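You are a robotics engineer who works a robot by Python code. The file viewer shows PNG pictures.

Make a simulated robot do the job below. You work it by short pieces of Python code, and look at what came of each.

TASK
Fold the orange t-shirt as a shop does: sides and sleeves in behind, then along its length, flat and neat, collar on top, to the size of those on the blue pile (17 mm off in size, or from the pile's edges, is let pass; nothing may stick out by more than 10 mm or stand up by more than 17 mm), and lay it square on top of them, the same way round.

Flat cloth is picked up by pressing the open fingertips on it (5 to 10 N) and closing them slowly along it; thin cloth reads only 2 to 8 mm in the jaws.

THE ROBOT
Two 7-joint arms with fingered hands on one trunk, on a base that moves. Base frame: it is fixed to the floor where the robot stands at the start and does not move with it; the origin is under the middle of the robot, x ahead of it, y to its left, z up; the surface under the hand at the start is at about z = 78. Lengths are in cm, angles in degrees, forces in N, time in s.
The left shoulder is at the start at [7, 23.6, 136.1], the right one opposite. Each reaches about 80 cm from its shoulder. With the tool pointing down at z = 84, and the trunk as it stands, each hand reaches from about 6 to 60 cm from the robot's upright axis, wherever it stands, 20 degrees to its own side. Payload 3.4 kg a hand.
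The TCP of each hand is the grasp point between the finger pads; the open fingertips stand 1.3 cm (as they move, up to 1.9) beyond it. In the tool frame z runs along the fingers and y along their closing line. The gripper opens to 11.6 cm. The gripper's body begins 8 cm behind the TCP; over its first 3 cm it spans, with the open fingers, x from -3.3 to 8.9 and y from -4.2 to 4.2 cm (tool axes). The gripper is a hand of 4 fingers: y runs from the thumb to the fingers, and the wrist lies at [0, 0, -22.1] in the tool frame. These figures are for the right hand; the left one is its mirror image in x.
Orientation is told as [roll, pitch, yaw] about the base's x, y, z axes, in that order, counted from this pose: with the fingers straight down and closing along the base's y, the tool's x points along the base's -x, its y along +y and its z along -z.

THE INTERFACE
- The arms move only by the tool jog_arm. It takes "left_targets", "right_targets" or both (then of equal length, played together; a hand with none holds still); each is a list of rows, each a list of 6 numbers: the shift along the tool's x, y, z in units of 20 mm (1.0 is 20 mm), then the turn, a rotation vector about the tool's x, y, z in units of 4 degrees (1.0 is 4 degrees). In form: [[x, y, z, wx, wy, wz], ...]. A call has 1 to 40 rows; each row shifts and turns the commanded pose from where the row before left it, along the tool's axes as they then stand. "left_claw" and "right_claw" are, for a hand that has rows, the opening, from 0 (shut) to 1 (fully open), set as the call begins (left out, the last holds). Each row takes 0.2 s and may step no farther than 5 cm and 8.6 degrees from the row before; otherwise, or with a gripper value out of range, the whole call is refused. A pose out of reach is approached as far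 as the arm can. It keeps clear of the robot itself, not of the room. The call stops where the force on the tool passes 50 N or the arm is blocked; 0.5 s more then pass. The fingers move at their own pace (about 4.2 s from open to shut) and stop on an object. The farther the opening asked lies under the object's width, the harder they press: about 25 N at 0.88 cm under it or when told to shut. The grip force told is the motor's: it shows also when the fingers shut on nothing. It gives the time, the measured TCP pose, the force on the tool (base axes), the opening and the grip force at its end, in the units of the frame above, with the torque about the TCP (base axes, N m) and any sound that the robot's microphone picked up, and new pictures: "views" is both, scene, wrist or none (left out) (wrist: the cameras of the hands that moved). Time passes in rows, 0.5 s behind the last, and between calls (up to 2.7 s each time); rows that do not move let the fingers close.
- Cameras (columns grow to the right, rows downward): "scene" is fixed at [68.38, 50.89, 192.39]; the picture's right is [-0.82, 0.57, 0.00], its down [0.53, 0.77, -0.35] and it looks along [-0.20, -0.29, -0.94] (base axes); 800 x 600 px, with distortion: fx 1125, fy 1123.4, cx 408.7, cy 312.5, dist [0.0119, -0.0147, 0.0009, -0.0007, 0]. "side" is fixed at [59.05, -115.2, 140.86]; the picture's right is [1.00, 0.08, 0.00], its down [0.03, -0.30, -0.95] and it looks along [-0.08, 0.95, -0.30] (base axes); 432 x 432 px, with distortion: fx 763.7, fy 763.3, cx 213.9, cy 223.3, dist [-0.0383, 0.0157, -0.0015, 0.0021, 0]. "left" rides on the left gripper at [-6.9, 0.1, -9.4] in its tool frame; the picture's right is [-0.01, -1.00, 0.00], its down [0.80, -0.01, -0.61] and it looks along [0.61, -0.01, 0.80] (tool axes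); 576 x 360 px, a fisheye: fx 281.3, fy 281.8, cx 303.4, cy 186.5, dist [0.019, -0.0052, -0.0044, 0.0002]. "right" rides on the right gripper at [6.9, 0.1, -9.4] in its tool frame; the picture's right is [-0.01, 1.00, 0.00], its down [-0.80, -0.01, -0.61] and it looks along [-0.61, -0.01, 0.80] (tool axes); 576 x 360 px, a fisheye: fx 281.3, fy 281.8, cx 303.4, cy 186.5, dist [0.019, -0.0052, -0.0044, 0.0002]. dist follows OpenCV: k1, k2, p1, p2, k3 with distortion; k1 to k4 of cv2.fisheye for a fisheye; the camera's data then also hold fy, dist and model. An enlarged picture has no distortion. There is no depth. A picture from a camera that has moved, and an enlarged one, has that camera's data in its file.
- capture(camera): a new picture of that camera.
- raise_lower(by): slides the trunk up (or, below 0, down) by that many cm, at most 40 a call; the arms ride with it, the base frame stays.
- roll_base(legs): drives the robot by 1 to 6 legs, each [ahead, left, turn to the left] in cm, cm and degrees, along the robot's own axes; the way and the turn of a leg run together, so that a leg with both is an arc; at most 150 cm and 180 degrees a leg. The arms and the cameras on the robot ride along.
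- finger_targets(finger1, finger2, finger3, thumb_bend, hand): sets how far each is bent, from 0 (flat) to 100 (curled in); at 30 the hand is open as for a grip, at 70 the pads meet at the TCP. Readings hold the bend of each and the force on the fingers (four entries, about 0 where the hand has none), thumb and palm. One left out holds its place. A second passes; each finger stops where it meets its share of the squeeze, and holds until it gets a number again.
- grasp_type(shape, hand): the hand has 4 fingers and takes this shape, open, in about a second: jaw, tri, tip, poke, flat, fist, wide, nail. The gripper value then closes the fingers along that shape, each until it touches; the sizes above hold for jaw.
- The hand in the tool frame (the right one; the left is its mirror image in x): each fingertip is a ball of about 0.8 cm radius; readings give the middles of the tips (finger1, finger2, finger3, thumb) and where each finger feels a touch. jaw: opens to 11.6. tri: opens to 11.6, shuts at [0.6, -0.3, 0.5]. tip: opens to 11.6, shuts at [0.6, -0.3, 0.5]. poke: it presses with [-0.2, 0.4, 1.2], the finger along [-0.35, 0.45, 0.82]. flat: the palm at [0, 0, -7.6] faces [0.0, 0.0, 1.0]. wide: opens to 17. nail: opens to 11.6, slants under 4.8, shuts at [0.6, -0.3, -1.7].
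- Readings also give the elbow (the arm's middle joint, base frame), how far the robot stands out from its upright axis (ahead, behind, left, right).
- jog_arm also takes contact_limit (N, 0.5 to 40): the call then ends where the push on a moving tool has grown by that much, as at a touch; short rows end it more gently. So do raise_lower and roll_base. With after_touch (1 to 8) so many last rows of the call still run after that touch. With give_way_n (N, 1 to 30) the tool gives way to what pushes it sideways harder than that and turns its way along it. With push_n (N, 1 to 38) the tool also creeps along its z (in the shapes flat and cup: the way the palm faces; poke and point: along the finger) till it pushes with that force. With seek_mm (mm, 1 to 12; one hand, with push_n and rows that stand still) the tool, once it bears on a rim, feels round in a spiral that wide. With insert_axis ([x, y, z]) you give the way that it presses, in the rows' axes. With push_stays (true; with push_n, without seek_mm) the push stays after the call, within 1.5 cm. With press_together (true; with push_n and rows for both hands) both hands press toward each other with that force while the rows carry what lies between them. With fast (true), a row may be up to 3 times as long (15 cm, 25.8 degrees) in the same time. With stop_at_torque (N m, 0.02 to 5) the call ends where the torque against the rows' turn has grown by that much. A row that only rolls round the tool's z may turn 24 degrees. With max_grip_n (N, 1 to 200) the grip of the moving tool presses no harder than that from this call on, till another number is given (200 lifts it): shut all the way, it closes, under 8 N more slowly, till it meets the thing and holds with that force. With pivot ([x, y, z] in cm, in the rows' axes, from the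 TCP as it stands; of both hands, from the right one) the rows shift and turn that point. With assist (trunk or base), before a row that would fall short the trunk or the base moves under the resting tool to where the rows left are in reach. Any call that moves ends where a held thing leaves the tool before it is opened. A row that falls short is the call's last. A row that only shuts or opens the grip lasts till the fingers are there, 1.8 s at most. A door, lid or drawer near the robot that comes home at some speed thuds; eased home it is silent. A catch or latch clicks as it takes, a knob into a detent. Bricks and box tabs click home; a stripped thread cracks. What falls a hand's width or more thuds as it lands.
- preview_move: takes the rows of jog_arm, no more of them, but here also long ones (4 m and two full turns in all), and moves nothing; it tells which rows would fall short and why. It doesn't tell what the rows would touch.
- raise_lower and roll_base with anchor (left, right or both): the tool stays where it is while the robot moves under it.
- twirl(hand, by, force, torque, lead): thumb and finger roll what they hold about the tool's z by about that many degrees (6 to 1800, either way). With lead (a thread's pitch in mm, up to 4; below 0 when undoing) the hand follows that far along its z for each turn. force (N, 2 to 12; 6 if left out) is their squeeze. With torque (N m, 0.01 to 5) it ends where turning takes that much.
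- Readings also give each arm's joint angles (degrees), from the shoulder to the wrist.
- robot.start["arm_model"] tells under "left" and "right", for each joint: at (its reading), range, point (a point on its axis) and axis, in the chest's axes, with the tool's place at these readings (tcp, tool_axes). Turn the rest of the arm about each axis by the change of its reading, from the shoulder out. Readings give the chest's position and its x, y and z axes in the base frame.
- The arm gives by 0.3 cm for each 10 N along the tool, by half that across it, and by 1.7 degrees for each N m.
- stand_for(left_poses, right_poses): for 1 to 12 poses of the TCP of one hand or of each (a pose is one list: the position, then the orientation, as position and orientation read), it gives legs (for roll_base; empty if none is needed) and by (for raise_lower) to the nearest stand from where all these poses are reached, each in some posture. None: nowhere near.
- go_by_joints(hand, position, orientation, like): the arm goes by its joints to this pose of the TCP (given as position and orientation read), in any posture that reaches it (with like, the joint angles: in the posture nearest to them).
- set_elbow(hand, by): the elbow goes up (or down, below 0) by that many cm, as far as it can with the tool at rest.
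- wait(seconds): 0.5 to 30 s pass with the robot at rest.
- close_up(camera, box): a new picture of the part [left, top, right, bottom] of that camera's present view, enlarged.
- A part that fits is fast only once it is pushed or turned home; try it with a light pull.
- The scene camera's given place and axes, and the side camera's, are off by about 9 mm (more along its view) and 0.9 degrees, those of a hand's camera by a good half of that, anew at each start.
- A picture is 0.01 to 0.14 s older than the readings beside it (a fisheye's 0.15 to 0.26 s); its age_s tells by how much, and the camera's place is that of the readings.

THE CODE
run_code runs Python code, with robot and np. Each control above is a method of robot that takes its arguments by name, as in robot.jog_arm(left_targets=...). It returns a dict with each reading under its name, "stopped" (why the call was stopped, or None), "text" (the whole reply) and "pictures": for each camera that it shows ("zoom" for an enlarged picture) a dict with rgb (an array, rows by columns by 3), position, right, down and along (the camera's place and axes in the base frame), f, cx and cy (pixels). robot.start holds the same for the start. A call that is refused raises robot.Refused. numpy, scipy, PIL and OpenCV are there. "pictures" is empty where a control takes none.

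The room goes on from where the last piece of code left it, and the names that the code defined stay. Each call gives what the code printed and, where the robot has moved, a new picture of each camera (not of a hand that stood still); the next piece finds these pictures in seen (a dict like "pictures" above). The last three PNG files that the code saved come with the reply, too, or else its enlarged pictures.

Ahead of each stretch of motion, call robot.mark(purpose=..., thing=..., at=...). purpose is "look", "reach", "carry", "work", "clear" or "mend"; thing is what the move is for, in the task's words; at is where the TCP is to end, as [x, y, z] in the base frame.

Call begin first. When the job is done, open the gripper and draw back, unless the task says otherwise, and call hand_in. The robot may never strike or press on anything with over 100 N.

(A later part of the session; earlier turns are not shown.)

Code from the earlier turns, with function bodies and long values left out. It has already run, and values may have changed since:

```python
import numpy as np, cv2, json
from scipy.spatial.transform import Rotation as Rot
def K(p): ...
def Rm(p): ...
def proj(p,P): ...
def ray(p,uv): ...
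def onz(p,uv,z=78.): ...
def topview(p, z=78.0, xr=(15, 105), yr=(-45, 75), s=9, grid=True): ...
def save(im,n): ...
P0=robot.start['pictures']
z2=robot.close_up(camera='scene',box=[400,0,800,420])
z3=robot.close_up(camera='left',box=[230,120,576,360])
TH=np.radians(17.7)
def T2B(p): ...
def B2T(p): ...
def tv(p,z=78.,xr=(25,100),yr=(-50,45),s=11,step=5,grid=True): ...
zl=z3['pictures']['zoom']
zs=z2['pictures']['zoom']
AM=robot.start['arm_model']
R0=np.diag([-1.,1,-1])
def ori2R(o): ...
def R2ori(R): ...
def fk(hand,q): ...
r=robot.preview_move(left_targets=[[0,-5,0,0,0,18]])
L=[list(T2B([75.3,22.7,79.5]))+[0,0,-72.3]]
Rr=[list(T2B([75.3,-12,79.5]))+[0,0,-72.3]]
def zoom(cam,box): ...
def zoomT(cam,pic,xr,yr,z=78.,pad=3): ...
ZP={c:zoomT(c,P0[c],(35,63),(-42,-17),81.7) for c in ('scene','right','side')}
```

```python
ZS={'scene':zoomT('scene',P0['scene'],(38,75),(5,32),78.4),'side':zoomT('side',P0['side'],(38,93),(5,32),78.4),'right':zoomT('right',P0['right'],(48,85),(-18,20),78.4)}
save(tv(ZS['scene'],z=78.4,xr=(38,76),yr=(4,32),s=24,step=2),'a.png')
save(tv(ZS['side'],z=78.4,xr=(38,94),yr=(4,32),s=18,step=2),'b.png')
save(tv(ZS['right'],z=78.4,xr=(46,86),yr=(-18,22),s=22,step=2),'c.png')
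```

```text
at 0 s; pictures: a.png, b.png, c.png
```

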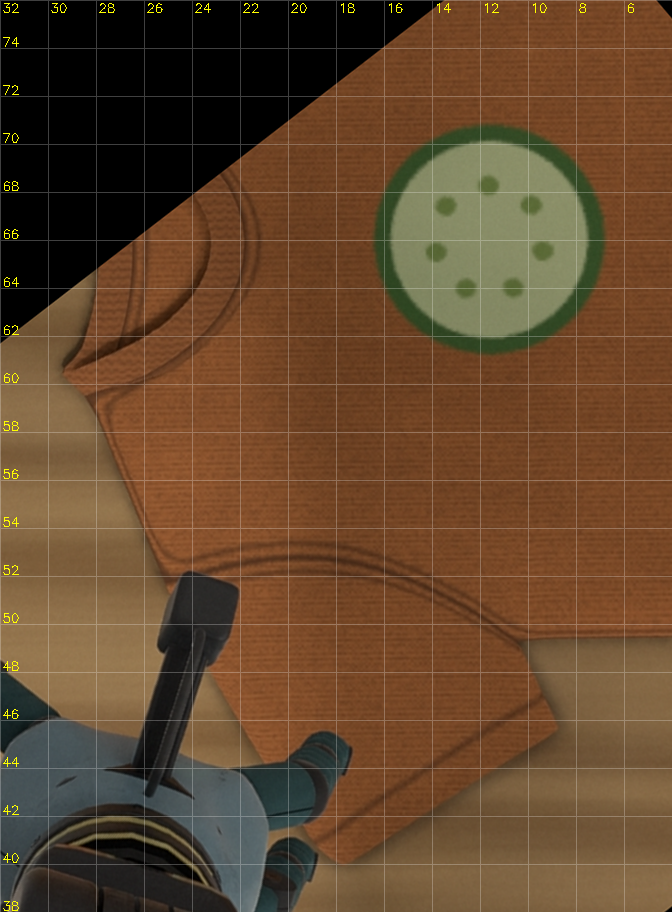

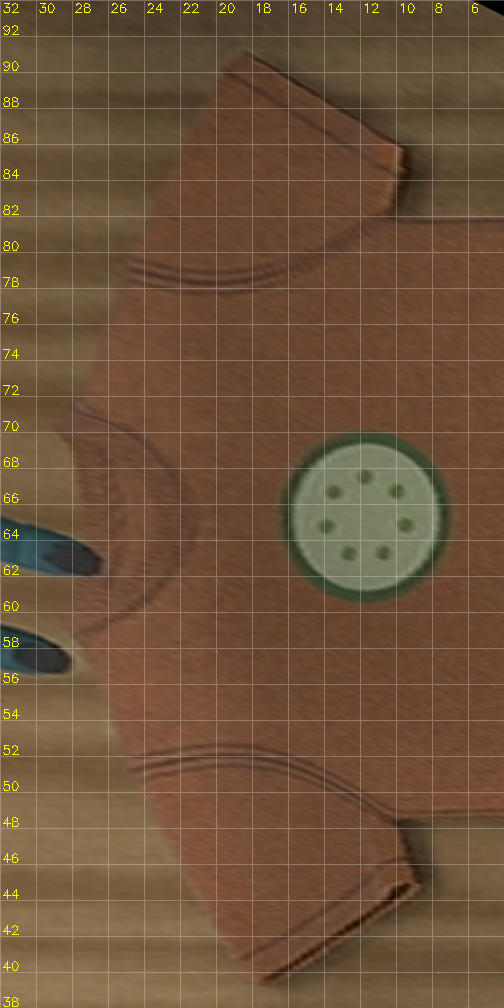

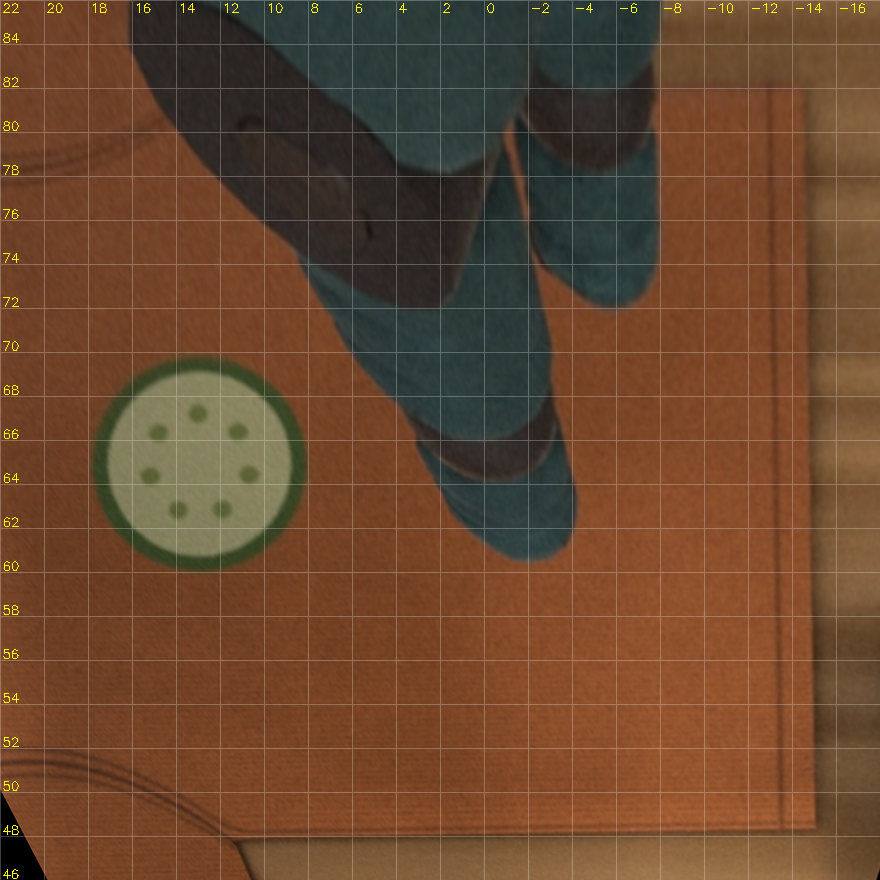

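```python
from scipy.optimize import least_squares
def Rz(d): return Rot.from_euler('z',d,degrees=True).as_matrix()
def Ry(d): return Rot.from_euler('y',d,degrees=True).as_matrix()
def Rx(d): return Rot.from_euler('x',d,degrees=True).as_matrix()
def toolR(yaw=-90,tilt=0,lean=0):
    # table frame; tilt>0: fingers point away from robot (+X'); lean>0: fingers point to +Y'
    return Rx(lean)@Ry(-tilt)@Rz(yaw)@R0
def ik_swivel(hand,stand,pT,RT,sw,q0=None):
    # stand=(Xr,Yr,psi,zchest) in table frame. sw: elbow swivel from straight down, outward positive
    Rc=Rz(stand[2]); c=np.array([stand[0],stand[1],stand[3]])
    p=Rc.T@(np.array(pT)-c); R=Rc.T@RT
    m=AM[hand]; S=np.array(m['point'][1]); sg=1 if hand=='left' else -1
    W=p-22.1*R[:,2]; d=(W-S)/np.linalg.norm(W-S)
    out=np.array([0,sg,0.]); out-=d*(out@d); out/=np.linalg.norm(out); dn=np.cross(out,d)*sg
    e=np.cos(np.radians(sw))*dn+np.sin(np.radians(sw))*out; n=np.cross(d,e)
    lo,hi=np.array(m['range']).T
    def res(q):
        t,Rq,pts,_=fk(hand,q); v=pts[3]-S
        return np.r_[t-p,20*Rot.from_matrix(Rq@R.T).as_rotvec(),v@n,min(0,v@e)]
    s=least_squares(res,np.clip(q0 if q0 is not None else [30,15,0,70,0,-70,0],lo+1e-3,hi-1e-3),bounds=(lo,hi),max_nfev=60)
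    el=Rc@fk(hand,s.x)[2][3]+c
    return s.x,np.linalg.norm(s.fun),el
for stand in [(18,-8,0,120),(22,-8,0,126)]:
  print(stand)
  for hand,y in (('left',22.7),('right',-12)):
    for (x,z,t,dz) in [(75,79.5,0,0),(80,119,30,16),(62,98,40,16),(45,80,50,16)]:
        st=list(stand); st[3]=min(st[3]+dz,142)
        for sw in (20,45):
            q,e,el=ik_swivel(hand,st,[x,y,z],toolR(-90,t),sw)
            print(hand,(x,z,t),sw,np.round(q),round(e,2),el)
```

```text
(18, -8, 0, 120)
left (75, 79.5, 0) 20 [ 42.  16. -14.  54.  21. -94.   1.] 0.0 [ 44.52  22.39 102.35]
left (75, 79.5, 0) 45 [ 48.  27. -38.  54.  44. -88.  10.] 0.0 [ 44.87  26.16 104.8 ]
left (80, 119, 30) 20 [  44.   21.   -7.   90.   22. -102.    6.] 0.0 [ 44.7   24.93 119.8 ]
left (80, 119, 30) 45 [ 50.  39. -27.  90.  43. -93.  20.] 0.0 [ 43.42  31.52 123.99]
left (62, 98, 40) 20 [-23.  23.   5. 124.  17. -61.  10.] 0.0 [ 17.67  26.47 111.85]
left (62, 98, 40) 45 [-23.  46.  -5. 124.  18. -55.  34.] 0.0 [ 19.97  35.02 117.31]
left (45, 80, 50) 20 [-48.  22.  -5.  97.  88.   8. -67.] 0.0 [  7.7   25.34 116.79]
left (45, 80, 50) 45 [-42.  41. -23.  97. -79. -25. 118.] 0.0 [ 12.16  32.41 118.38]
right (75, 79.5, 0) 20 [ 54. -14. -25.  31.  12. -86.  25.] 0.0 [ 47.44 -24.   106.71]
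right (75, 79.5, 0) 45 [ 58.  -8. -48.  31.  36. -83.  30.] 0.0 [ 48.43 -25.7  107.57]
right (80, 119, 30) 20 [  54.   -6.  -30.   78.    8. -102.   32.] 0.0 [ 48.1  -27.55 122.26]
right (80, 119, 30) 45 [ 65.   7. -49.  78.  30. -97.  46.] 0.0 [ 50.27 -32.82 126.04]
right (62, 98, 40) 20 [ -7.  -1. -37. 112. -28. -74.  35.] 0.0 [ 23.69 -29.57 108.6 ]
right (62, 98, 40) 45 [  8.  15. -52. 112. -16. -82.  54.] 0.0 [ 30.39 -36.43 109.51]
right (45, 80, 50) 20 [-37.  -5. -32.  85. -92. -32.  90.] 0.0 [ 10.13 -28.07 112.93]
right (45, 80, 50) 45 [-26.   9. -50.  85. -75. -48.  93.] 0.0 [ 14.39 -33.81 110.56]
(22, -8, 0, 126)
left (75, 79.5, 0) 20 [ 31.  17. -13.  60.  21. -89.   2.] 0.0 [ 44.69  22.87 104.99]
left (75, 79.5, 0) 45 [ 37.  29. -37.  60.  43. -82.  12.] 0.0 [ 45.45  27.16 107.7 ]
left (80, 119, 30) 20 [ 29.  22.  -3. 101.  22. -99.   7.] 0.0 [ 43.66  25.56 121.35]
left (80, 119, 30) 45 [ 34.  42. -21. 101.  40. -89.  23.] 0.0 [ 42.8   32.89 126.19]
left (62, 98, 40) 20 [-32.  23.   3. 120.  13. -48.  12.] 0.0 [ 17.8   26.35 119.26]
left (62, 98, 40) 45 [-31.  46.  -9. 120.   8. -44.  41.] 0.0 [ 21.2   34.7  123.89]
left (45, 80, 50) 20 [-42.  20.  -9.  78.  37.  17. -17.] 0.0 [ 13.39  24.2  120.92]
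left (45, 80, 50) 45 [-36.  35. -31.  78.  77.  30. -37.] 0.0 [ 17.11  29.96 121.75]
right (75, 79.5, 0) 20 [ 41. -12. -26.  42.   9. -84.  26.] 0.0 [ 48.05 -24.85 107.77]
right (75, 79.5, 0) 45 [ 47.  -5. -48.  42.  31. -81.  34.] 0.0 [ 49.73 -27.43 108.87]
right (80, 119, 30) 20 [  40.   -4.  -32.   90.    2. -101.   33.] 0.0 [ 48.18 -28.32 122.94]
right (80, 119, 30) 45 [ 52.  10. -50.  90.  23. -97.  49.] 0.0 [ 51.49 -34.29 126.88]
right (62, 98, 40) 20 [-17.  -1. -36. 108. -35. -62.  39.] 0.0 [ 22.73 -29.38 115.25]
right (62, 98, 40) 45 [ -3.  14. -51. 108. -26. -72.  57.] 0.0 [ 29.17 -36.14 114.85]
right (45, 80, 50) 20 [ -33.   -8.  -29.   65. -117.  -34.  118.] 0.0 [ 16.04 -26.67 118.09]
right (45, 80, 50) 45 [-24.   3. -49.  65. -92. -46. 113.] 0.0 [ 19.07 -31.09 116.23]
at 0 s; pictures: none, as the robot has not moved
```

```python
from scipy.spatial.transform import Slerp
from scipy.interpolate import PchipInterpolator, CubicSpline
ST=dict(robot.start); RTB=Rz(np.degrees(TH)); LOG=[]
def upd(r):
    for k,v in r.items():
        if k not in('pictures','text'): ST[k]=v
    LOG.append(r); return r
def poseT(h): return B2T(ST[h+'_position']), RTB.T@ori2R(ST[h+'_orientation'])
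def show(r=None):
    if r is not None and r.get('stopped'): print('STOPPED:',r['stopped'])
    b=ST['robot x, y, heading']
    print('t',ST['time_s'],'base T',B2T(np.array(b[:2],float)),'psi %.1f'%(b[2]-np.degrees(TH)),'chest z',ST['chest position'][2])
    for h in('left','right'):
        p,R=poseT(h)
        print(h,'T',p,'ori',R2ori(R),'F',B2T(ST[h+'_force']),'w',ST[h+'_gripper_width'],'gf',ST[h+'_gripper_force'],'elbow',B2T(ST[h+'_elbow']),'q',np.round(ST[h+'_joint angles']))
def rows_from(h,poses,start=None):
    p0,R0_=start if start is not None else poseT(h); rows=[]
    for p,R in poses:
        rows.append([float(v) for v in np.r_[R0_.T@(np.array(p)-p0)/2,np.degrees(Rot.from_matrix(R0_.T@R).as_rotvec())/4]]); p0,R0_=np.array(p),R
    return rows
def ease(n,a=0.25):
    t=(np.arange(n)+.5)/n; v=np.minimum(1,np.minimum(t,1-t)/a) if a>0 else np.ones(n); return np.cumsum(v)/v.sum()
def interp(h,wps,n,ts=None,a=0.25,start=None):
    s0=start if start is not None else poseT(h)
    P=np.array([s0[0]]+[w[0] for w in wps],float); Rs=[s0[1]]
    for w in wps: Rs.append(w[1] if w[1] is not None else Rs[-1])
    if ts is None:
        d=np.linalg.norm(np.diff(P,axis=0),axis=1)+1e-3; ts=np.r_[0,np.cumsum(d)]/d.sum()
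    else: ts=np.r_[0,ts]/ts[-1]
    u=np.clip(ease(n,a),0,1); f=PchipInterpolator(ts,P); sl=Slerp(ts,Rot.from_matrix(np.array(Rs)))
    return list(zip(f(u),sl(np.clip(u,ts[0],ts[-1])).as_matrix()))
def mkrows(L=None,R=None,n=10,ts=None,a=0.25,hold=0):
    kw={}
    if L is not None: kw['left_targets']=rows_from('left',interp('left',L,n,ts,a))+[[0.]*6]*hold
    if R is not None: kw['right_targets']=rows_from('right',interp('right',R,n,ts,a))+[[0.]*6]*hold
    return kw
def prev(kw):
    r=robot.preview_move(**kw); t=[l for l in r['text'].split('\n') if 'fingertips at' not in l]; print('preview:',' | '.join(t)); return bool(r.get('every row is in reach')) or 'every row is in reach' in r['text']
def go(L=None,R=None,n=10,ts=None,a=0.25,hold=0,check=True,**k):
    kw=mkrows(L,R,n,ts,a,hold)
    if check and not prev(kw): print('NOT MOVED'); return None
    r=upd(robot.jog_arm(**kw,**k)); show(r); return r
def mark(purpose,thing,atT): robot.mark(purpose=purpose,thing=thing,at=[round(float(v),1) for v in T2B(atT)])
def base_to(X,Y,psi,**k):
    b=ST['robot x, y, heading']; d=Rz(b[2])[:2,:2].T@(T2B(np.array([X,Y],float))-np.array(b[:2])); a=psi+np.degrees(TH)-b[2]; t=np.radians(a)
    if abs(t)>1e-4:
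        V=np.array([[np.sin(t),-(1-np.cos(t))],[1-np.cos(t),np.sin(t)]])/t; d=np.linalg.solve(V,d)
    r=upd(robot.roll_base(legs=[[float(d[0]),float(d[1]),float(a)]],**k)); show(r); return r
show()
mark('reach','orange t-shirt, far fold line at shoulder and hem',[75,22.7,80])
Rh=RTB.T@toolR(-90)
r=go(L=[(B2T([53,30.0,101]),Rh)],R=[(B2T([53,-4,101]),Rh)],n=15,left_claw=0.39,right_claw=0.39,views='wrist')
P1=r['pictures']
```

```text
t 0.0 base T [0.01 0.27] psi -17.6 chest z 136.09
left T [ 50.72  27.95 101.83] ori [ -0.1   0.2 -17.9] F [0. 0. 0.] w 11.6 gf 0.0 elbow [ 22.36  34.54 114.2 ] q [   3.   35.   13.  106.   36. -114.   89.]
right T [ 48.03 -18.64 100.97] ori [ -0.1   0.  -17.7] F [0. 0. 0.] w 11.6 gf 0.1 elbow [ 21.34 -33.79 122.1 ] q [ 57.  10. -64.  71.  52. -96. -38.]
preview: every row is in reach
STOPPED: stopped in row 5 (left hand): the arm was blocked; the commanded pose is now the measured one
t 1.4 base T [0.01 0.27] psi -17.6 chest z 136.09
left T [ 51.37  26.72 101.71] ori [ -0.    0.5 -24.6] F [-0.6   0.09 -0.5 ] w 4.73 gf 2.8 elbow [ 23.45  35.97 115.6 ] q [   4.   40.    7.  105.   42. -110.   88.]
right T [ 48.14 -18.75 101.01] ori [ -0.3   0.3 -25.1] F [-0.79  0.15  0.3 ] w 4.73 gf 2.9 elbow [ 21.3  -33.57 122.  ] q [ 56.   9. -63.  70.  52. -96. -32.]
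at 1 s; pictures: scene, right, left, side
```

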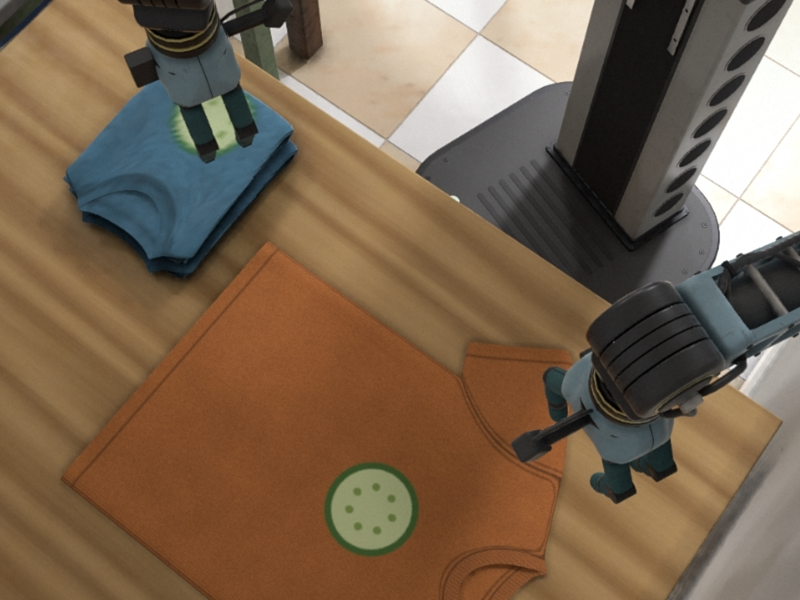

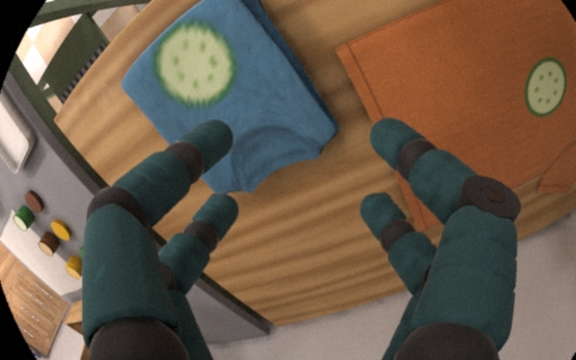

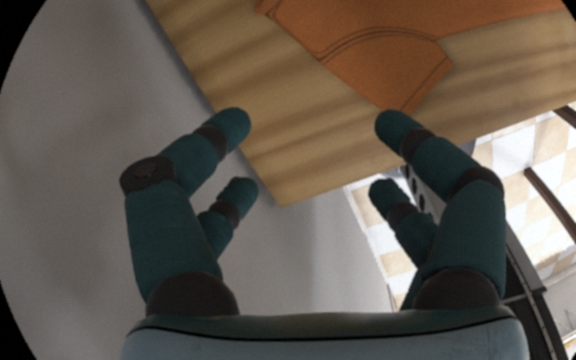

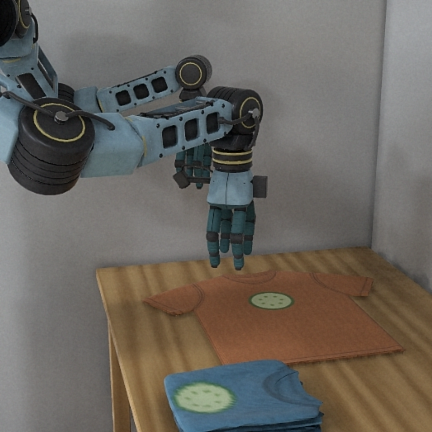

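```python
mark('reach','orange t-shirt, far fold line at shoulder and hem',[62.8,29,101.7])
r=base_to(22,-12,0)
```

```text
t 3.5 base T [ 22.06 -12.48] psi -0.1 chest z 136.1
left T [ 62.73  28.74 101.8 ] ori [ 0.   0.3 -6.9] F [ 0.38  0.19 -0.3 ] w 4.44 gf 0.1 elbow [ 33.43  29.11 115.6 ] q [   4.   40.    7.  105.   42. -110.   88.]
right T [ 73.38 -15.62 101.1 ] ori [-0.3  0.2 -7.1] F [ 0.22 -0.28 -0.2 ] w 4.44 gf 0.0 elbow [ 52.57 -37.88 121.9 ] q [ 56.   9. -63.  71.  52. -96. -32.]
at 4 s; pictures: scene, right, left, side
```

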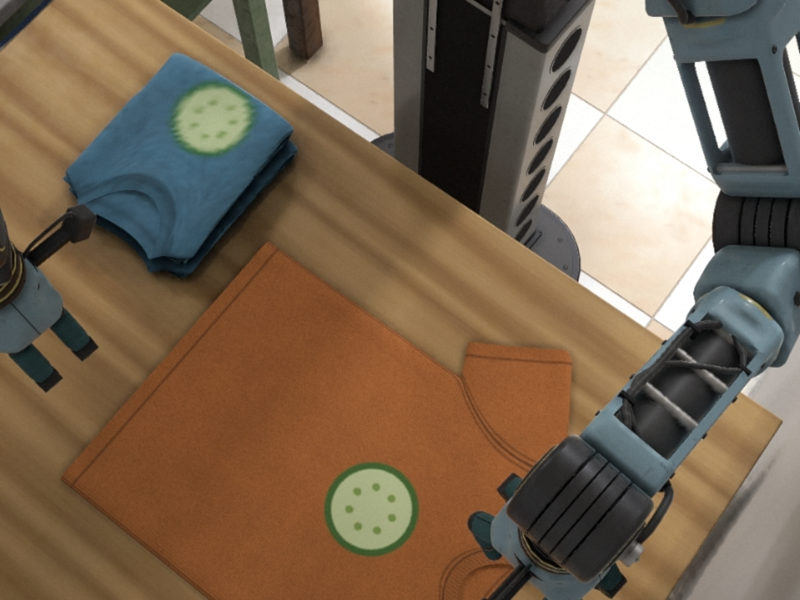

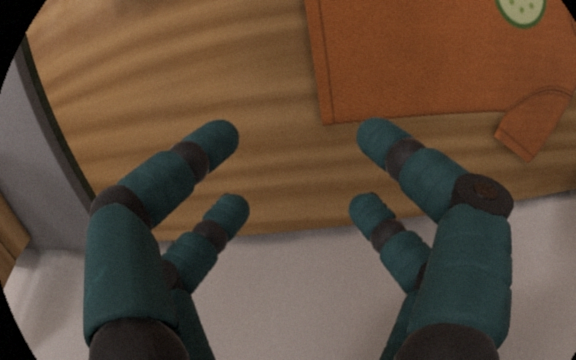

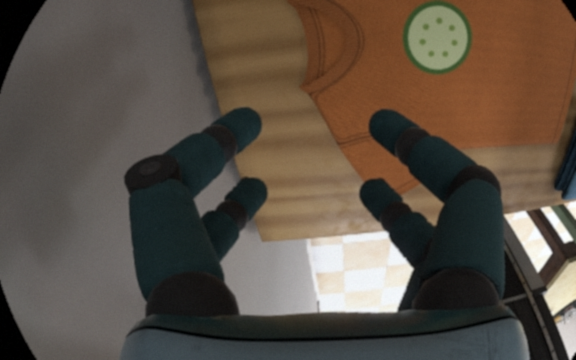

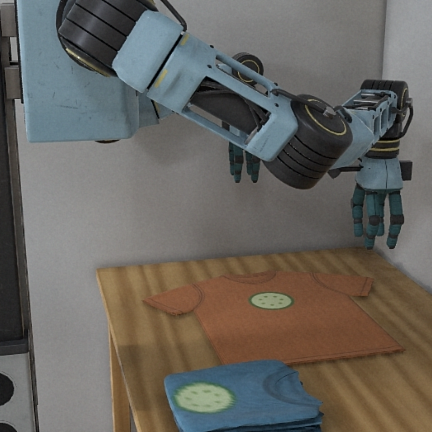

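```python
P2=dict(seen); S2=dict(ST)
Z2={'left':zoom('left',[250,0,576,200]),'right':zoom('right',[280,0,576,180]),'scene':zoom('scene',[0,200,200,420]),'side':zoom('side',[320,130,432,260])}
mark('reach','orange t-shirt, far fold line at shoulder and hem',[75,22.7,80])
r=go(L=[([74.5,22.7,100],toolR(-90))],R=[([74.5,-12,100],toolR(-90))],n=14,views='wrist')
```

```text
preview: every row is in reach
t 7.6 base T [ 22.08 -12.48] psi -0.1 chest z 136.07
left T [74.53 22.57 99.94] ori [ -0.3   0.1 -89.7] F [-0.45  0.25 -0.8 ] w 4.44 gf 0.0 elbow [ 44.33  27.73 120.1 ] q [ 37.  40. -30.  78.  49. -98.  14.]
right T [ 74.59 -12.13  99.98] ori [ -0.2   0.2 -90. ] F [-0.22  0.28 -0.7 ] w 4.44 gf 0.1 elbow [ 51.46 -32.48 120.5 ] q [ 51.  -3. -51.  60.  37. -98.  44.]
at 8 s; pictures: scene, right, left, side, 023_zoom.png, 024_zoom.png, 025_zoom.png
```

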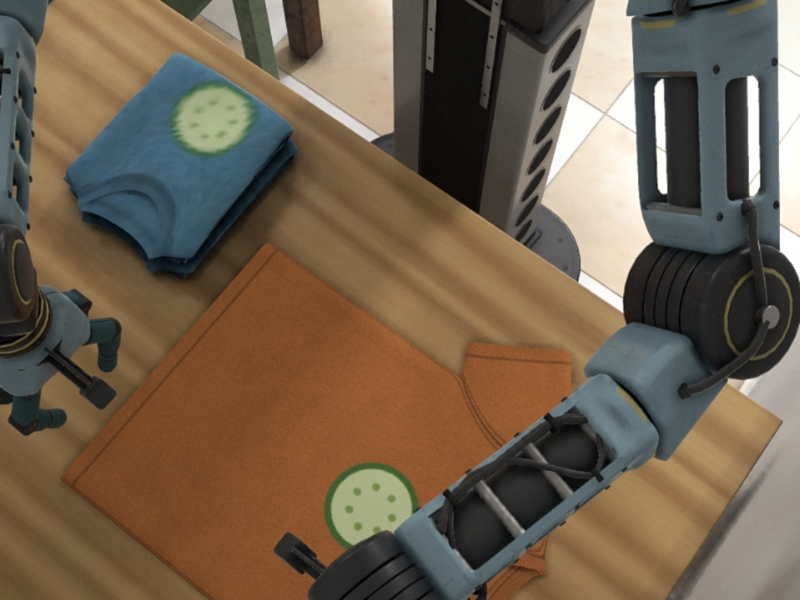

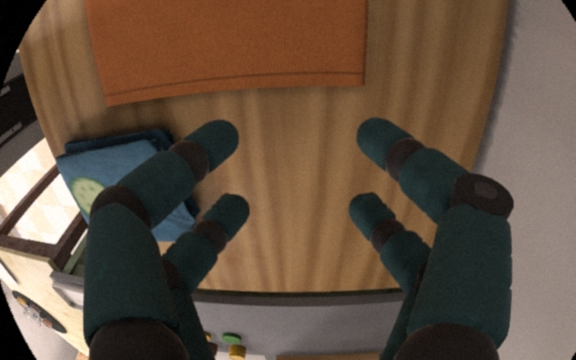

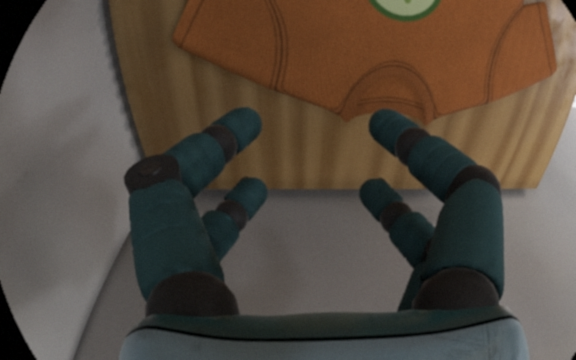

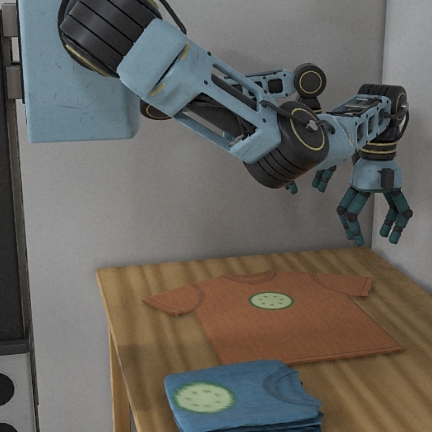

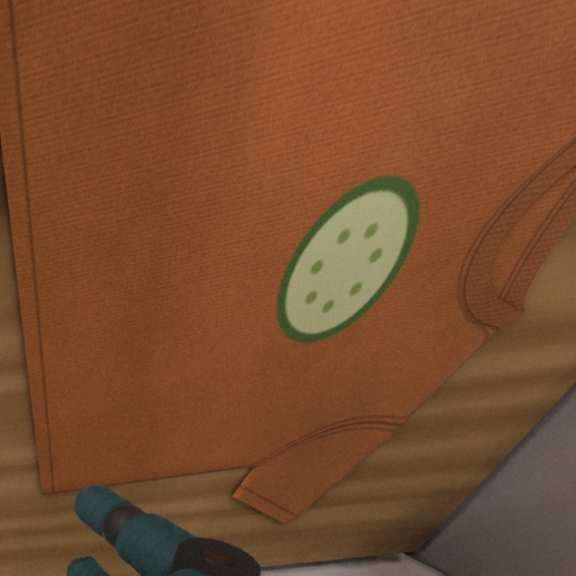

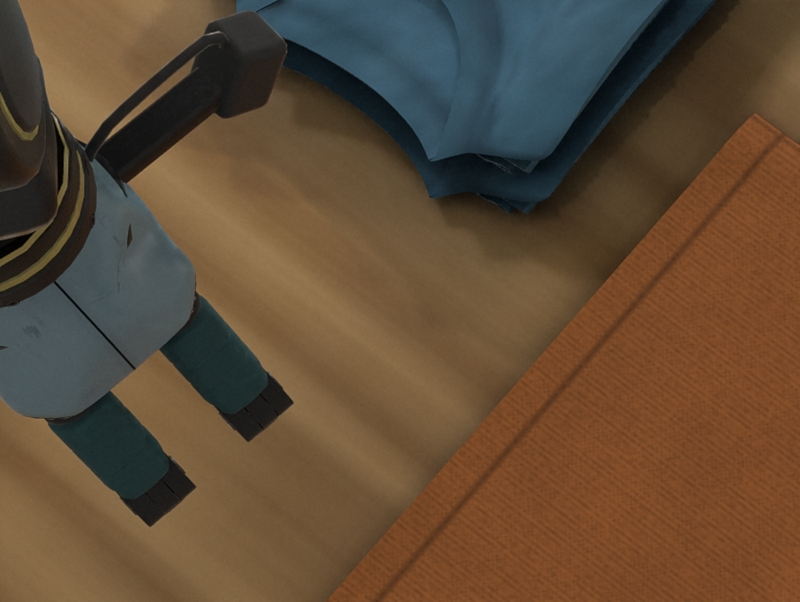

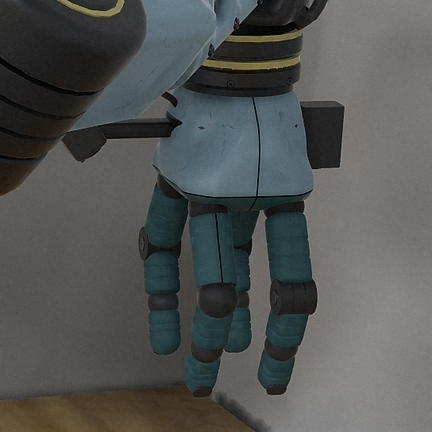

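```python
P3=dict(seen); S3=dict(ST)
Z3={'left':zoom('left',[160,0,570,150]),'right':zoom('right',[80,0,390,130]),'scene':zoom('scene',[0,270,160,450]),'side':zoom('side',[320,140,432,260])}
print(ST['left_fingertips'],ST['right_fingertips'],ST['right_bend'])
r=upd(robot.raise_lower(by=-16)); show(r)
```

```text
[[-1.91, 3.04, 0.51], [1.93, 3.11, 0.47], [1.93, -3.04, 0.51], [-1.92, -2.97, 0.45]] [[1.93, 3.14, 0.5], [-1.89, 3.1, 0.54], [-1.88, -3.07, 0.52], [1.92, -2.99, 0.48]] [54.0, 54.0, 54.0, 55.0]
t 10.3 base T [ 22.08 -12.48] psi -0.1 chest z 120.14
left T [74.54 22.53 84.03] ori [ -0.3   0.1 -89.7] F [-0.64  0.31  0.3 ] w 4.44 gf 0.0 elbow [ 44.43  27.7  104.3 ] q [ 38.  40. -31.  78.  49. -98.  14.]
right T [ 74.54 -12.17  84.05] ori [ -0.2   0.2 -90. ] F [-0.16  0.16 -0.5 ] w 4.44 gf 0.1 elbow [ 51.62 -32.64 104.7 ] q [ 52.  -2. -52.  60.  38. -97.  45.]
at 10 s; pictures: scene, right, left, side, 030_zoom.png, 031_zoom.png, 032_zoom.png
```

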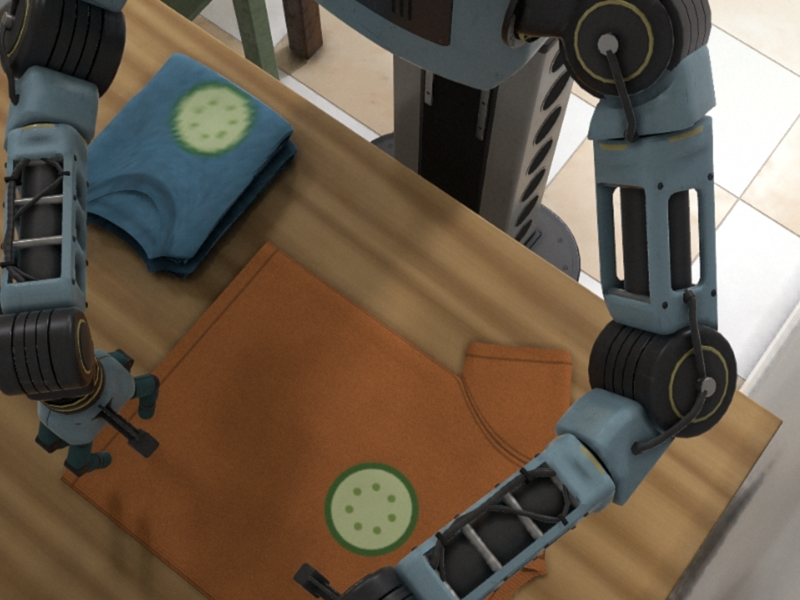

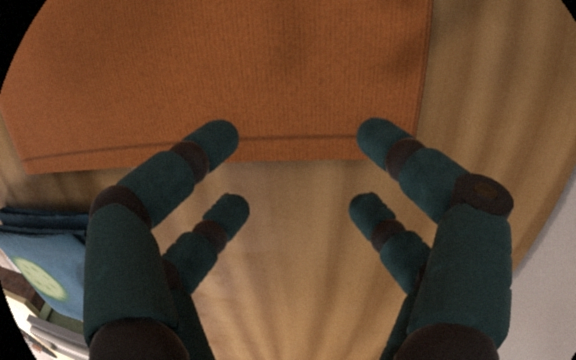

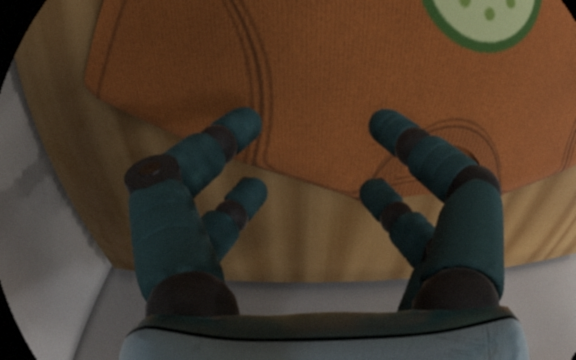

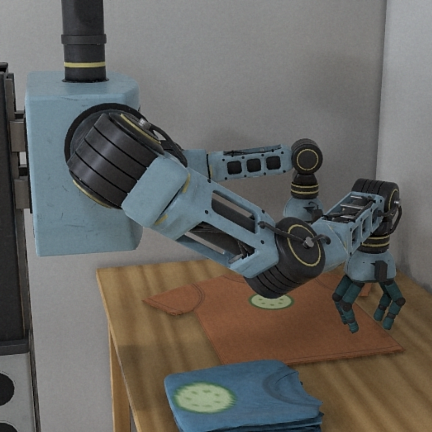

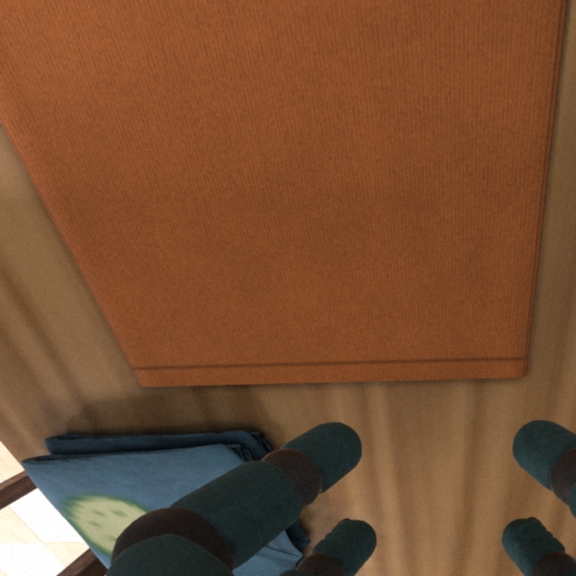

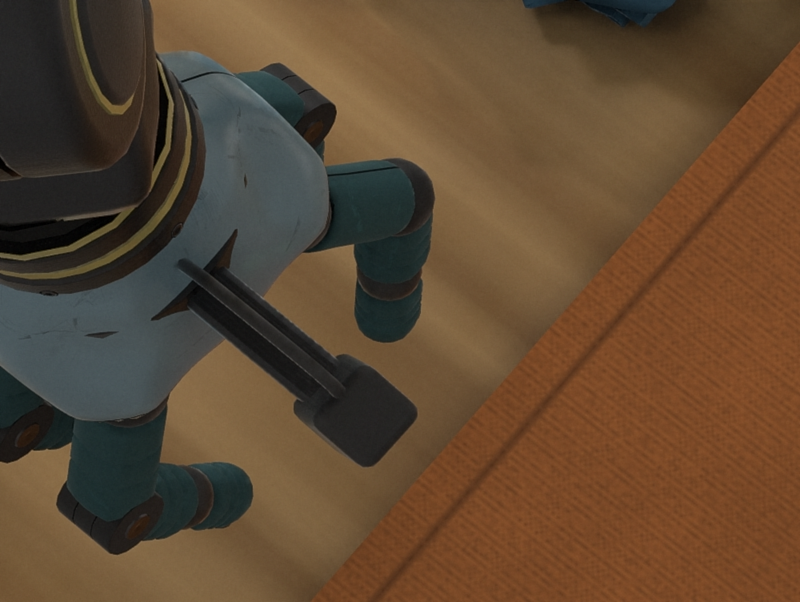

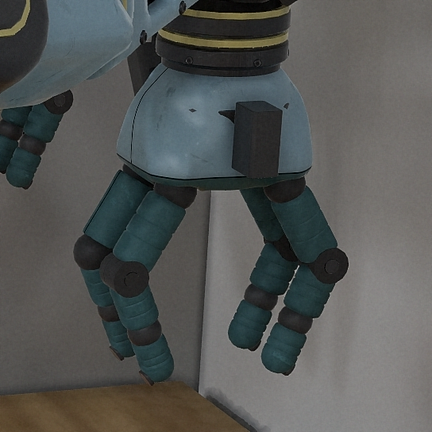

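```python
P4=dict(seen); S4=dict(ST)
Z4={'left':zoom('left',[190,60,440,260]),'right':zoom('right',[180,70,430,270]),'scene':zoom('scene',[20,340,180,500]),'side':zoom('side',[320,260,420,360])}
def tipsB(S,h):
    R=ori2R(S[h+'_orientation']); return np.array(S[h+'_position'])+np.array(S[h+'_fingertips'])@R.T
def drawballs(p,C,r=0.8):
    im=p['rgb'].copy()
    for c in C:
        v=c-np.array(p['position']); v/=np.linalg.norm(v); a=np.cross(v,[0.3,0.5,1]); a/=np.linalg.norm(a); b=np.cross(v,a)
        t=np.linspace(0,2*np.pi,40)[:,None]; uv=proj(p,c+r*(a*np.cos(t)+b*np.sin(t)))
        cv2.polylines(im,[np.round(uv*8).astype(np.int32)],True,(255,255,0),1,cv2.LINE_AA,3)
    return im
save(np.hstack([drawballs(Z4['left'],tipsB(S4,'left')),drawballs(Z4['right'],tipsB(S4,'right'))]),'a.png')
save(drawballs(Z4['scene'],tipsB(S4,'right')),'b.png'); save(drawballs(Z4['side'],tipsB(S4,'right')),'c.png')
print(S4['left_fingertips'],S4['right_fingertips'])
```

```text
[[-1.91, 3.04, 0.51], [1.93, 3.11, 0.47], [1.93, -3.04, 0.51], [-1.92, -2.97, 0.45]] [[1.93, 3.14, 0.5], [-1.89, 3.1, 0.54], [-1.88, -3.07, 0.52], [1.92, -2.99, 0.48]]
at 10 s; pictures: a.png, b.png, c.png
```

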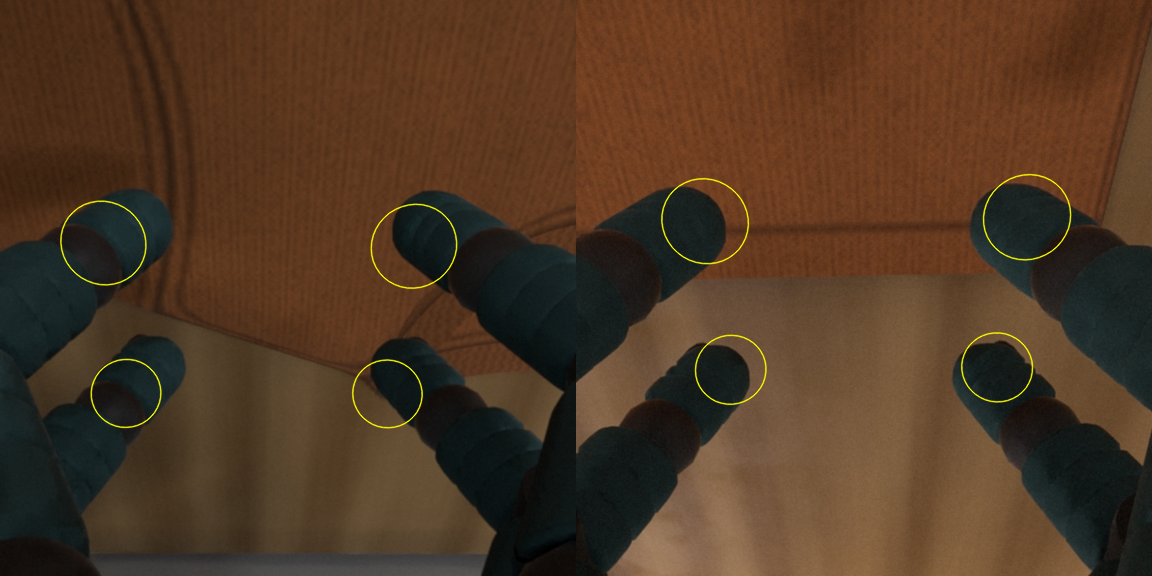

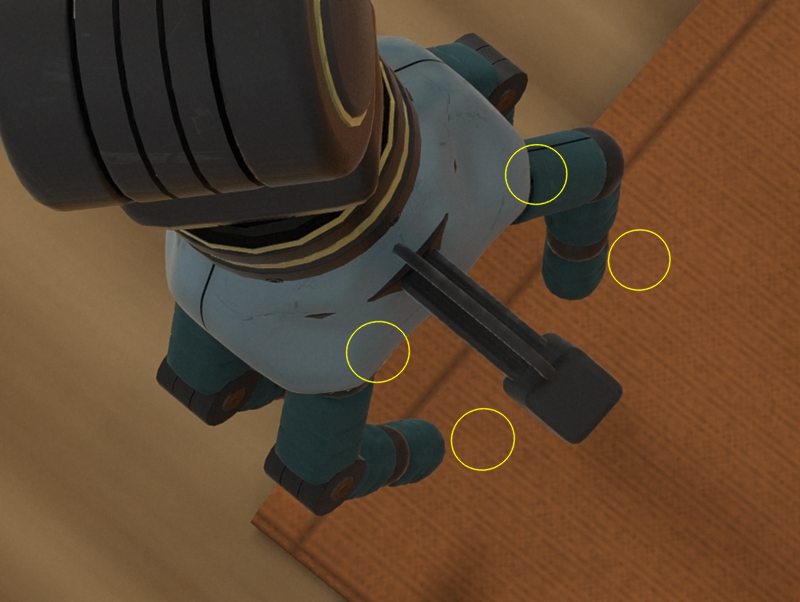

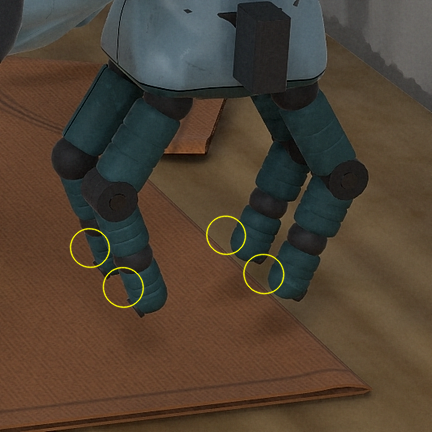

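```python
from scipy.ndimage import map_coordinates, gaussian_filter1d
poly0=np.array([(49.6,-15.9),(83,-15.6),(82.6,10.5),(86.5,9.3),(92,18.3),(80,25.2),(72.6,28.3),(71.5,29.4),(60.6,29.4),(59.4,28.3),(52,25.2),(39.9,17.6),(45.6,8.8),(49.3,10.4)])
EDG=[0,1,3,4,5,9,10,11,13]
views=[('scene',P0['scene']),('scene',P2['scene']),('scene',ZS['scene']),('scene',Z4['scene']),('side',ZS['side']),('side',P0['side']),
       ('right',P0['right']),('right',ZS['right']),('right',P1['right']),('right',Z2['right']),('right',Z3['right']),('right',P3['right']),('right',P4['right']),
       ('left',P0['left']),('left',P1['left']),('left',Z2['left']),('left',P2['left']),('left',Z3['left']),('left',P3['left']),('left',P4['left'])]
def samp(p,PT):
    uv=proj(p,T2B(PT)); H,W=p['rgb'].shape[:2]
    if (uv<1).any() or (uv[:,0]>W-2).any() or (uv[:,1]>H-2).any(): return None,uv
    return np.stack([map_coordinates(p['rgb'][...,k].astype(float),[uv[:,1],uv[:,0]],order=1) for k in range(3)],1),uv
CAL={c:np.zeros(6) for c in('scene','side','left','right')}
def cal(c,p,x=None):
    x=CAL[c] if x is None else x; q=dict(p); R=Rm(p); U,_,Vt=np.linalg.svd(R); R=U@Vt
    q['position']=np.array(p['position'])+R.T@x[:3]; Rn=Rot.from_rotvec(np.radians(x[3:])).as_matrix()@R
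    q['right'],q['down'],q['along']=Rn; return q
def collect(poly,circ,zt,wd):
    obs=[]
    t=np.arange(-wd,wd,0.04)
    for vi,(c,p0) in enumerate(views):
        p=cal(c,p0); E=[];UV=[]
        for e in EDG:
            a,b=poly[e],poly[(e+1)%len(poly)]; Ln=np.linalg.norm(b-a); d=(b-a)/Ln; n=np.array([d[1],-d[0]])
            if c=='side' and n[1]<-0.3: continue
            for s in np.arange(1.8,Ln-1.7,1.5):
                c3,uv=samp(p,np.c_[a+d*s+t[:,None]*n,np.full(len(t),zt)])
                if c3 is None: continue
                o=(c3[:,0]-c3[:,1])/(c3[:,0]+c3[:,1]+1)
                oi,oo=o[:8].mean(),o[-8:].mean()
                if o.min()<0.03 or oi<0.2 or oi-oo<0.07 or oo>0.22: continue
                m=(oi+oo)/2; k=np.where(gaussian_filter1d(o,1.5)>m)[0].max()
                E.append(e); UV.append(uv[k])
        for ang in np.arange(0,360,20):
            n=np.array([np.cos(np.radians(ang)),np.sin(np.radians(ang))])
            c3,uv=samp(p,np.c_[circ[:2]+(circ[2]+t[:,None])*n,np.full(len(t),zt)])
            if c3 is None: continue
            o=(c3[:,0]-c3[:,1])/(c3[:,0]+c3[:,1]+1)
            if o[-8:].mean()<0.2 or o[:8].mean()>0.08 or c3[:,1].max()<70: continue
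            rg=c3[:,0]-c3[:,1]; m=(rg[-8:].mean()+rg.min())/2; k=np.where(gaussian_filter1d(rg,1.5)<m)[0].max(); E.append(-1); UV.append(uv[k])
        if E: obs.append((c,p0,np.array(E),np.array(UV)))
    return obs
def match(p,C,px):
    uv=proj(p,C); px=np.array(px,float); off=np.zeros(2)
    return px
tl,tr,tr3=tipsB(S4,'left'),tipsB(S4,'right'),tipsB(S3,'right')
print(proj(Z4['left'],tl),proj(Z4['right'],tr),proj(Z4['scene'],tr),proj(Z4['side'],tr),proj(Z3['side'],tr3),proj(Z3['scene'],tr3),sep='\n')
```

```text
[[103.7  243.09]
 [126.03 392.74]
 [386.47 393.26]
 [412.63 246.31]]
[[449.69 217.33]
 [420.17 366.74]
 [154.72 369.14]
 [129.42 221.31]]
[[482.43 438.88]
 [377.5  351.42]
 [535.79 174.01]
 [638.83 259.49]]
[[225.61 234.77]
 [263.31 273.5 ]
 [122.76 286.86]
 [ 89.42 247.52]]
[[223.81 327.42]
 [257.06 352.82]
 [135.44 361.25]
 [106.05 335.45]]
[[287.37 482.63]
 [181.06 394.17]
 [345.85 215.12]
 [450.21 301.16]]
at 10 s; pictures: none, as the robot has not moved
```

```python
TIPOBS=[('left',Z4['left'],tl,[(131,229),(153,368),(403,370),(433,231)]),
        ('right',Z4['right'],tr,[(436,224),(409,374),(141,377),(108,228)]),
        ('scene',Z4['scene'],tr[[0,3]],[(414,448),(573,269)]),
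        ('scene',Z3['scene'],tr3[[0,3]],[(223,493),(386,311)]),
        ('side',Z4['side'],tr[[0,1,2]],[(250,241),(288,281),(147,294)]),
        ('side',Z3['side'],tr3,[(247,331),(281,355),(155,363),(124,339)])]
CN=list(CAL)
def unpack(x): return {c:x[6*i:6*i+6] for i,c in enumerate(CN)},x[24],x[25:28],x[28:].reshape(-1,2)
def resid(x,obs,verbose=False):
    cs,zt,circ,poly=unpack(x); out=[]
    for c,p0,E,UV in obs:
        Q=B2T(onz(cal(c,p0,cs[c]),UV,zt))[:,:2]; a=poly[E]; b=poly[(E+1)%len(poly)]; d=(b-a)/np.linalg.norm(b-a,axis=1)[:,None]
        e=np.where(E>=0,(Q-a)[:,0]*d[:,1]-(Q-a)[:,1]*d[:,0],np.linalg.norm(Q-circ[:2],axis=1)-circ[2])
        out.append(e/(0.3 if c=='side' else 0.15))
        if verbose: print(c,len(e),'rms %.2f med %.2f'%(np.sqrt((e**2).mean()),np.median(e)))
    for c,p0,C,px in TIPOBS:
        p=cal(c,p0,cs[c]); e=(proj(p,C)-np.array(px))*np.linalg.norm(C-p['position'],axis=1)[:,None]/p['f']; out.append(e.ravel()/0.06)
        if verbose: print('tips',c,e.ravel())
    for c in CN: out.append(cs[c]/(np.r_[.7,.7,1.2,.7,.7,.7] if c in('scene','side') else np.r_[.4,.4,.5,.45,.45,.45]))
    out.append([(zt-78.3)/1.0]); out.append((poly-poly0).ravel()/3)
    return np.concatenate(out)
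x=np.r_[np.zeros(24),78.3,66,11.6,4.8,poly0.ravel()]
s=least_squares(resid,x,args=([],)); x=s.x; x[25:28]=[65.3,12.5,4.8]; x[28:]=(poly0+[-0.6,1.0]).ravel()
for it,wd in enumerate((1.6,1.0,0.7)):
    cs,zt,circ,poly=unpack(x); CAL.update(cs); obs=collect(poly,circ,zt,wd)
    s=least_squares(resid,x,args=(obs,),loss='soft_l1'); x=s.x
cs,zt,circ,poly=unpack(x); CAL.update(cs); resid(x,obs,True); print(CAL,zt,circ,poly,sep='\n')
```

```text
scene 80 rms 0.04 med -0.00
scene 77 rms 0.04 med 0.02
scene 45 rms 0.03 med 0.02
scene 4 rms 0.09 med -0.10
side 24 rms 0.09 med -0.04
side 10 rms 0.06 med -0.03
right 62 rms 0.06 med 0.02
right 69 rms 0.09 med 0.01
right 6 rms 0.25 med -0.20
right 58 rms 0.06 med -0.02
right 40 rms 0.04 med 0.02
right 34 rms 0.06 med -0.01
right 21 rms 0.08 med -0.01
left 34 rms 0.06 med -0.05
left 32 rms 0.07 med -0.06
left 78 rms 0.10 med 0.03
left 43 rms 0.07 med -0.01
left 66 rms 0.05 med 0.00
left 37 rms 0.04 med -0.01
left 26 rms 0.09 med -0.01
tips left [ 0.   -0.1  -0.11  0.02 -0.16 -0.   -0.21 -0.08]
tips right [ 0.13 -0.02  0.11  0.06 -0.03  0.03  0.05 -0.03]
tips scene [-0.11  0.2  -0.08  0.16]
tips scene [-0.09  0.    0.01 -0.  ]
tips side [ 0.02  0.01  0.02 -0.02 -0.02 -0.02]
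tips side [-0.09 -0.03 -0.11  0.05  0.05  0.06  0.11 -0.04]
{'scene': array([ 0.33,  0.43,  0.6 , -0.46, -0.63,  0.3 ]), 'side': array([ 0.11,  0.12,  0.88, -0.09,  0.39,  0.09]), 'left': array([-0.28,  0.36, -0.67,  0.73,  0.48,  0.1 ]), 'right': array([ 0.28, -0.14,  0.4 , -0.2 ,  0.17,  0.15])}
78.31395987369709
[64.47 12.61  4.75]
[[ 48.27 -15.04]
 [ 81.53 -14.39]
 [ 81.01  10.47]
 [ 84.87  10.24]
 [ 90.79  19.7 ]
 [ 80.66  25.49]
 [ 72.64  28.41]
 [ 71.5   29.4 ]
 [ 60.6   29.4 ]
 [ 58.92  29.55]
 [ 48.05  25.1 ]
 [ 38.11  19.06]
 [ 44.95   8.39]
 [ 47.92  10.38]]
at 10 s; pictures: none, as the robot has not moved
```

```python
def tri(obs):
    A=np.zeros((3,3)); b=np.zeros(3); L=[]
    for p,uv in obs:
        v=ray(p,[uv])[0]; o=np.array(p['position']); M=np.eye(3)-np.outer(v,v); A+=M; b+=M@o; L.append((M,o))
    X=np.linalg.solve(A,b); return B2T(X),[round(float(np.linalg.norm(M@(X-o))),2) for M,o in L]
def px_from_tv(p,col,row,z,xr,yr,s): return proj(p,T2B([xr[1]-row/s,yr[1]-col/s,z]))[0]
def tri_pile(d): return tri([(cal(c,ZP[c]),px_from_tv(ZP[c],*v,81.7,(35,65),(-43,-15),28)) for c,v in d.items()])
print('tipL',tri_pile({'scene':(236,141),'right':(216,185),'side':(262,176)}))
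print('tipR',tri_pile({'scene':(513,131),'right':(493,174),'side':(537,161)}))
print('neck',tri_pile({'scene':(380,295),'right':(362,333),'side':(385,319)}))
print('seed',tri_pile({'scene':(341,646),'right':(322,686),'side':(339,664)}))
print('seed2',tri_pile({'scene':(435,664),'right':(418,701),'side':(436,683)}))
save(np.hstack([tv(cal('scene',P2['scene']),z=81.7,xr=(33,63),yr=(-41,-15),s=22,step=2),tv(cal('right',ZP['right']),z=81.7,xr=(33,63),yr=(-41,-15),s=22,step=2)]),'a.png')
save(tv(cal('left',Z3['left']),z=78.3,xr=(36,94),yr=(6,34),s=16,step=2),'b.png')
```

```text
tipL (array([ 58.5 , -22.55,  81.12]), [0.05, 0.05, 0.02])
tipR (array([ 58.95, -32.47,  81.12]), [0.15, 0.05, 0.14])
neck (array([ 53.11, -27.62,  81.46]), [0.12, 0.07, 0.08])
seed (array([ 40.65, -26.22,  81.6 ]), [0.13, 0.06, 0.18])
seed2 (array([ 40.05, -29.61,  81.56]), [0.18, 0.06, 0.15])
at 10 s; pictures: a.png, b.png
```

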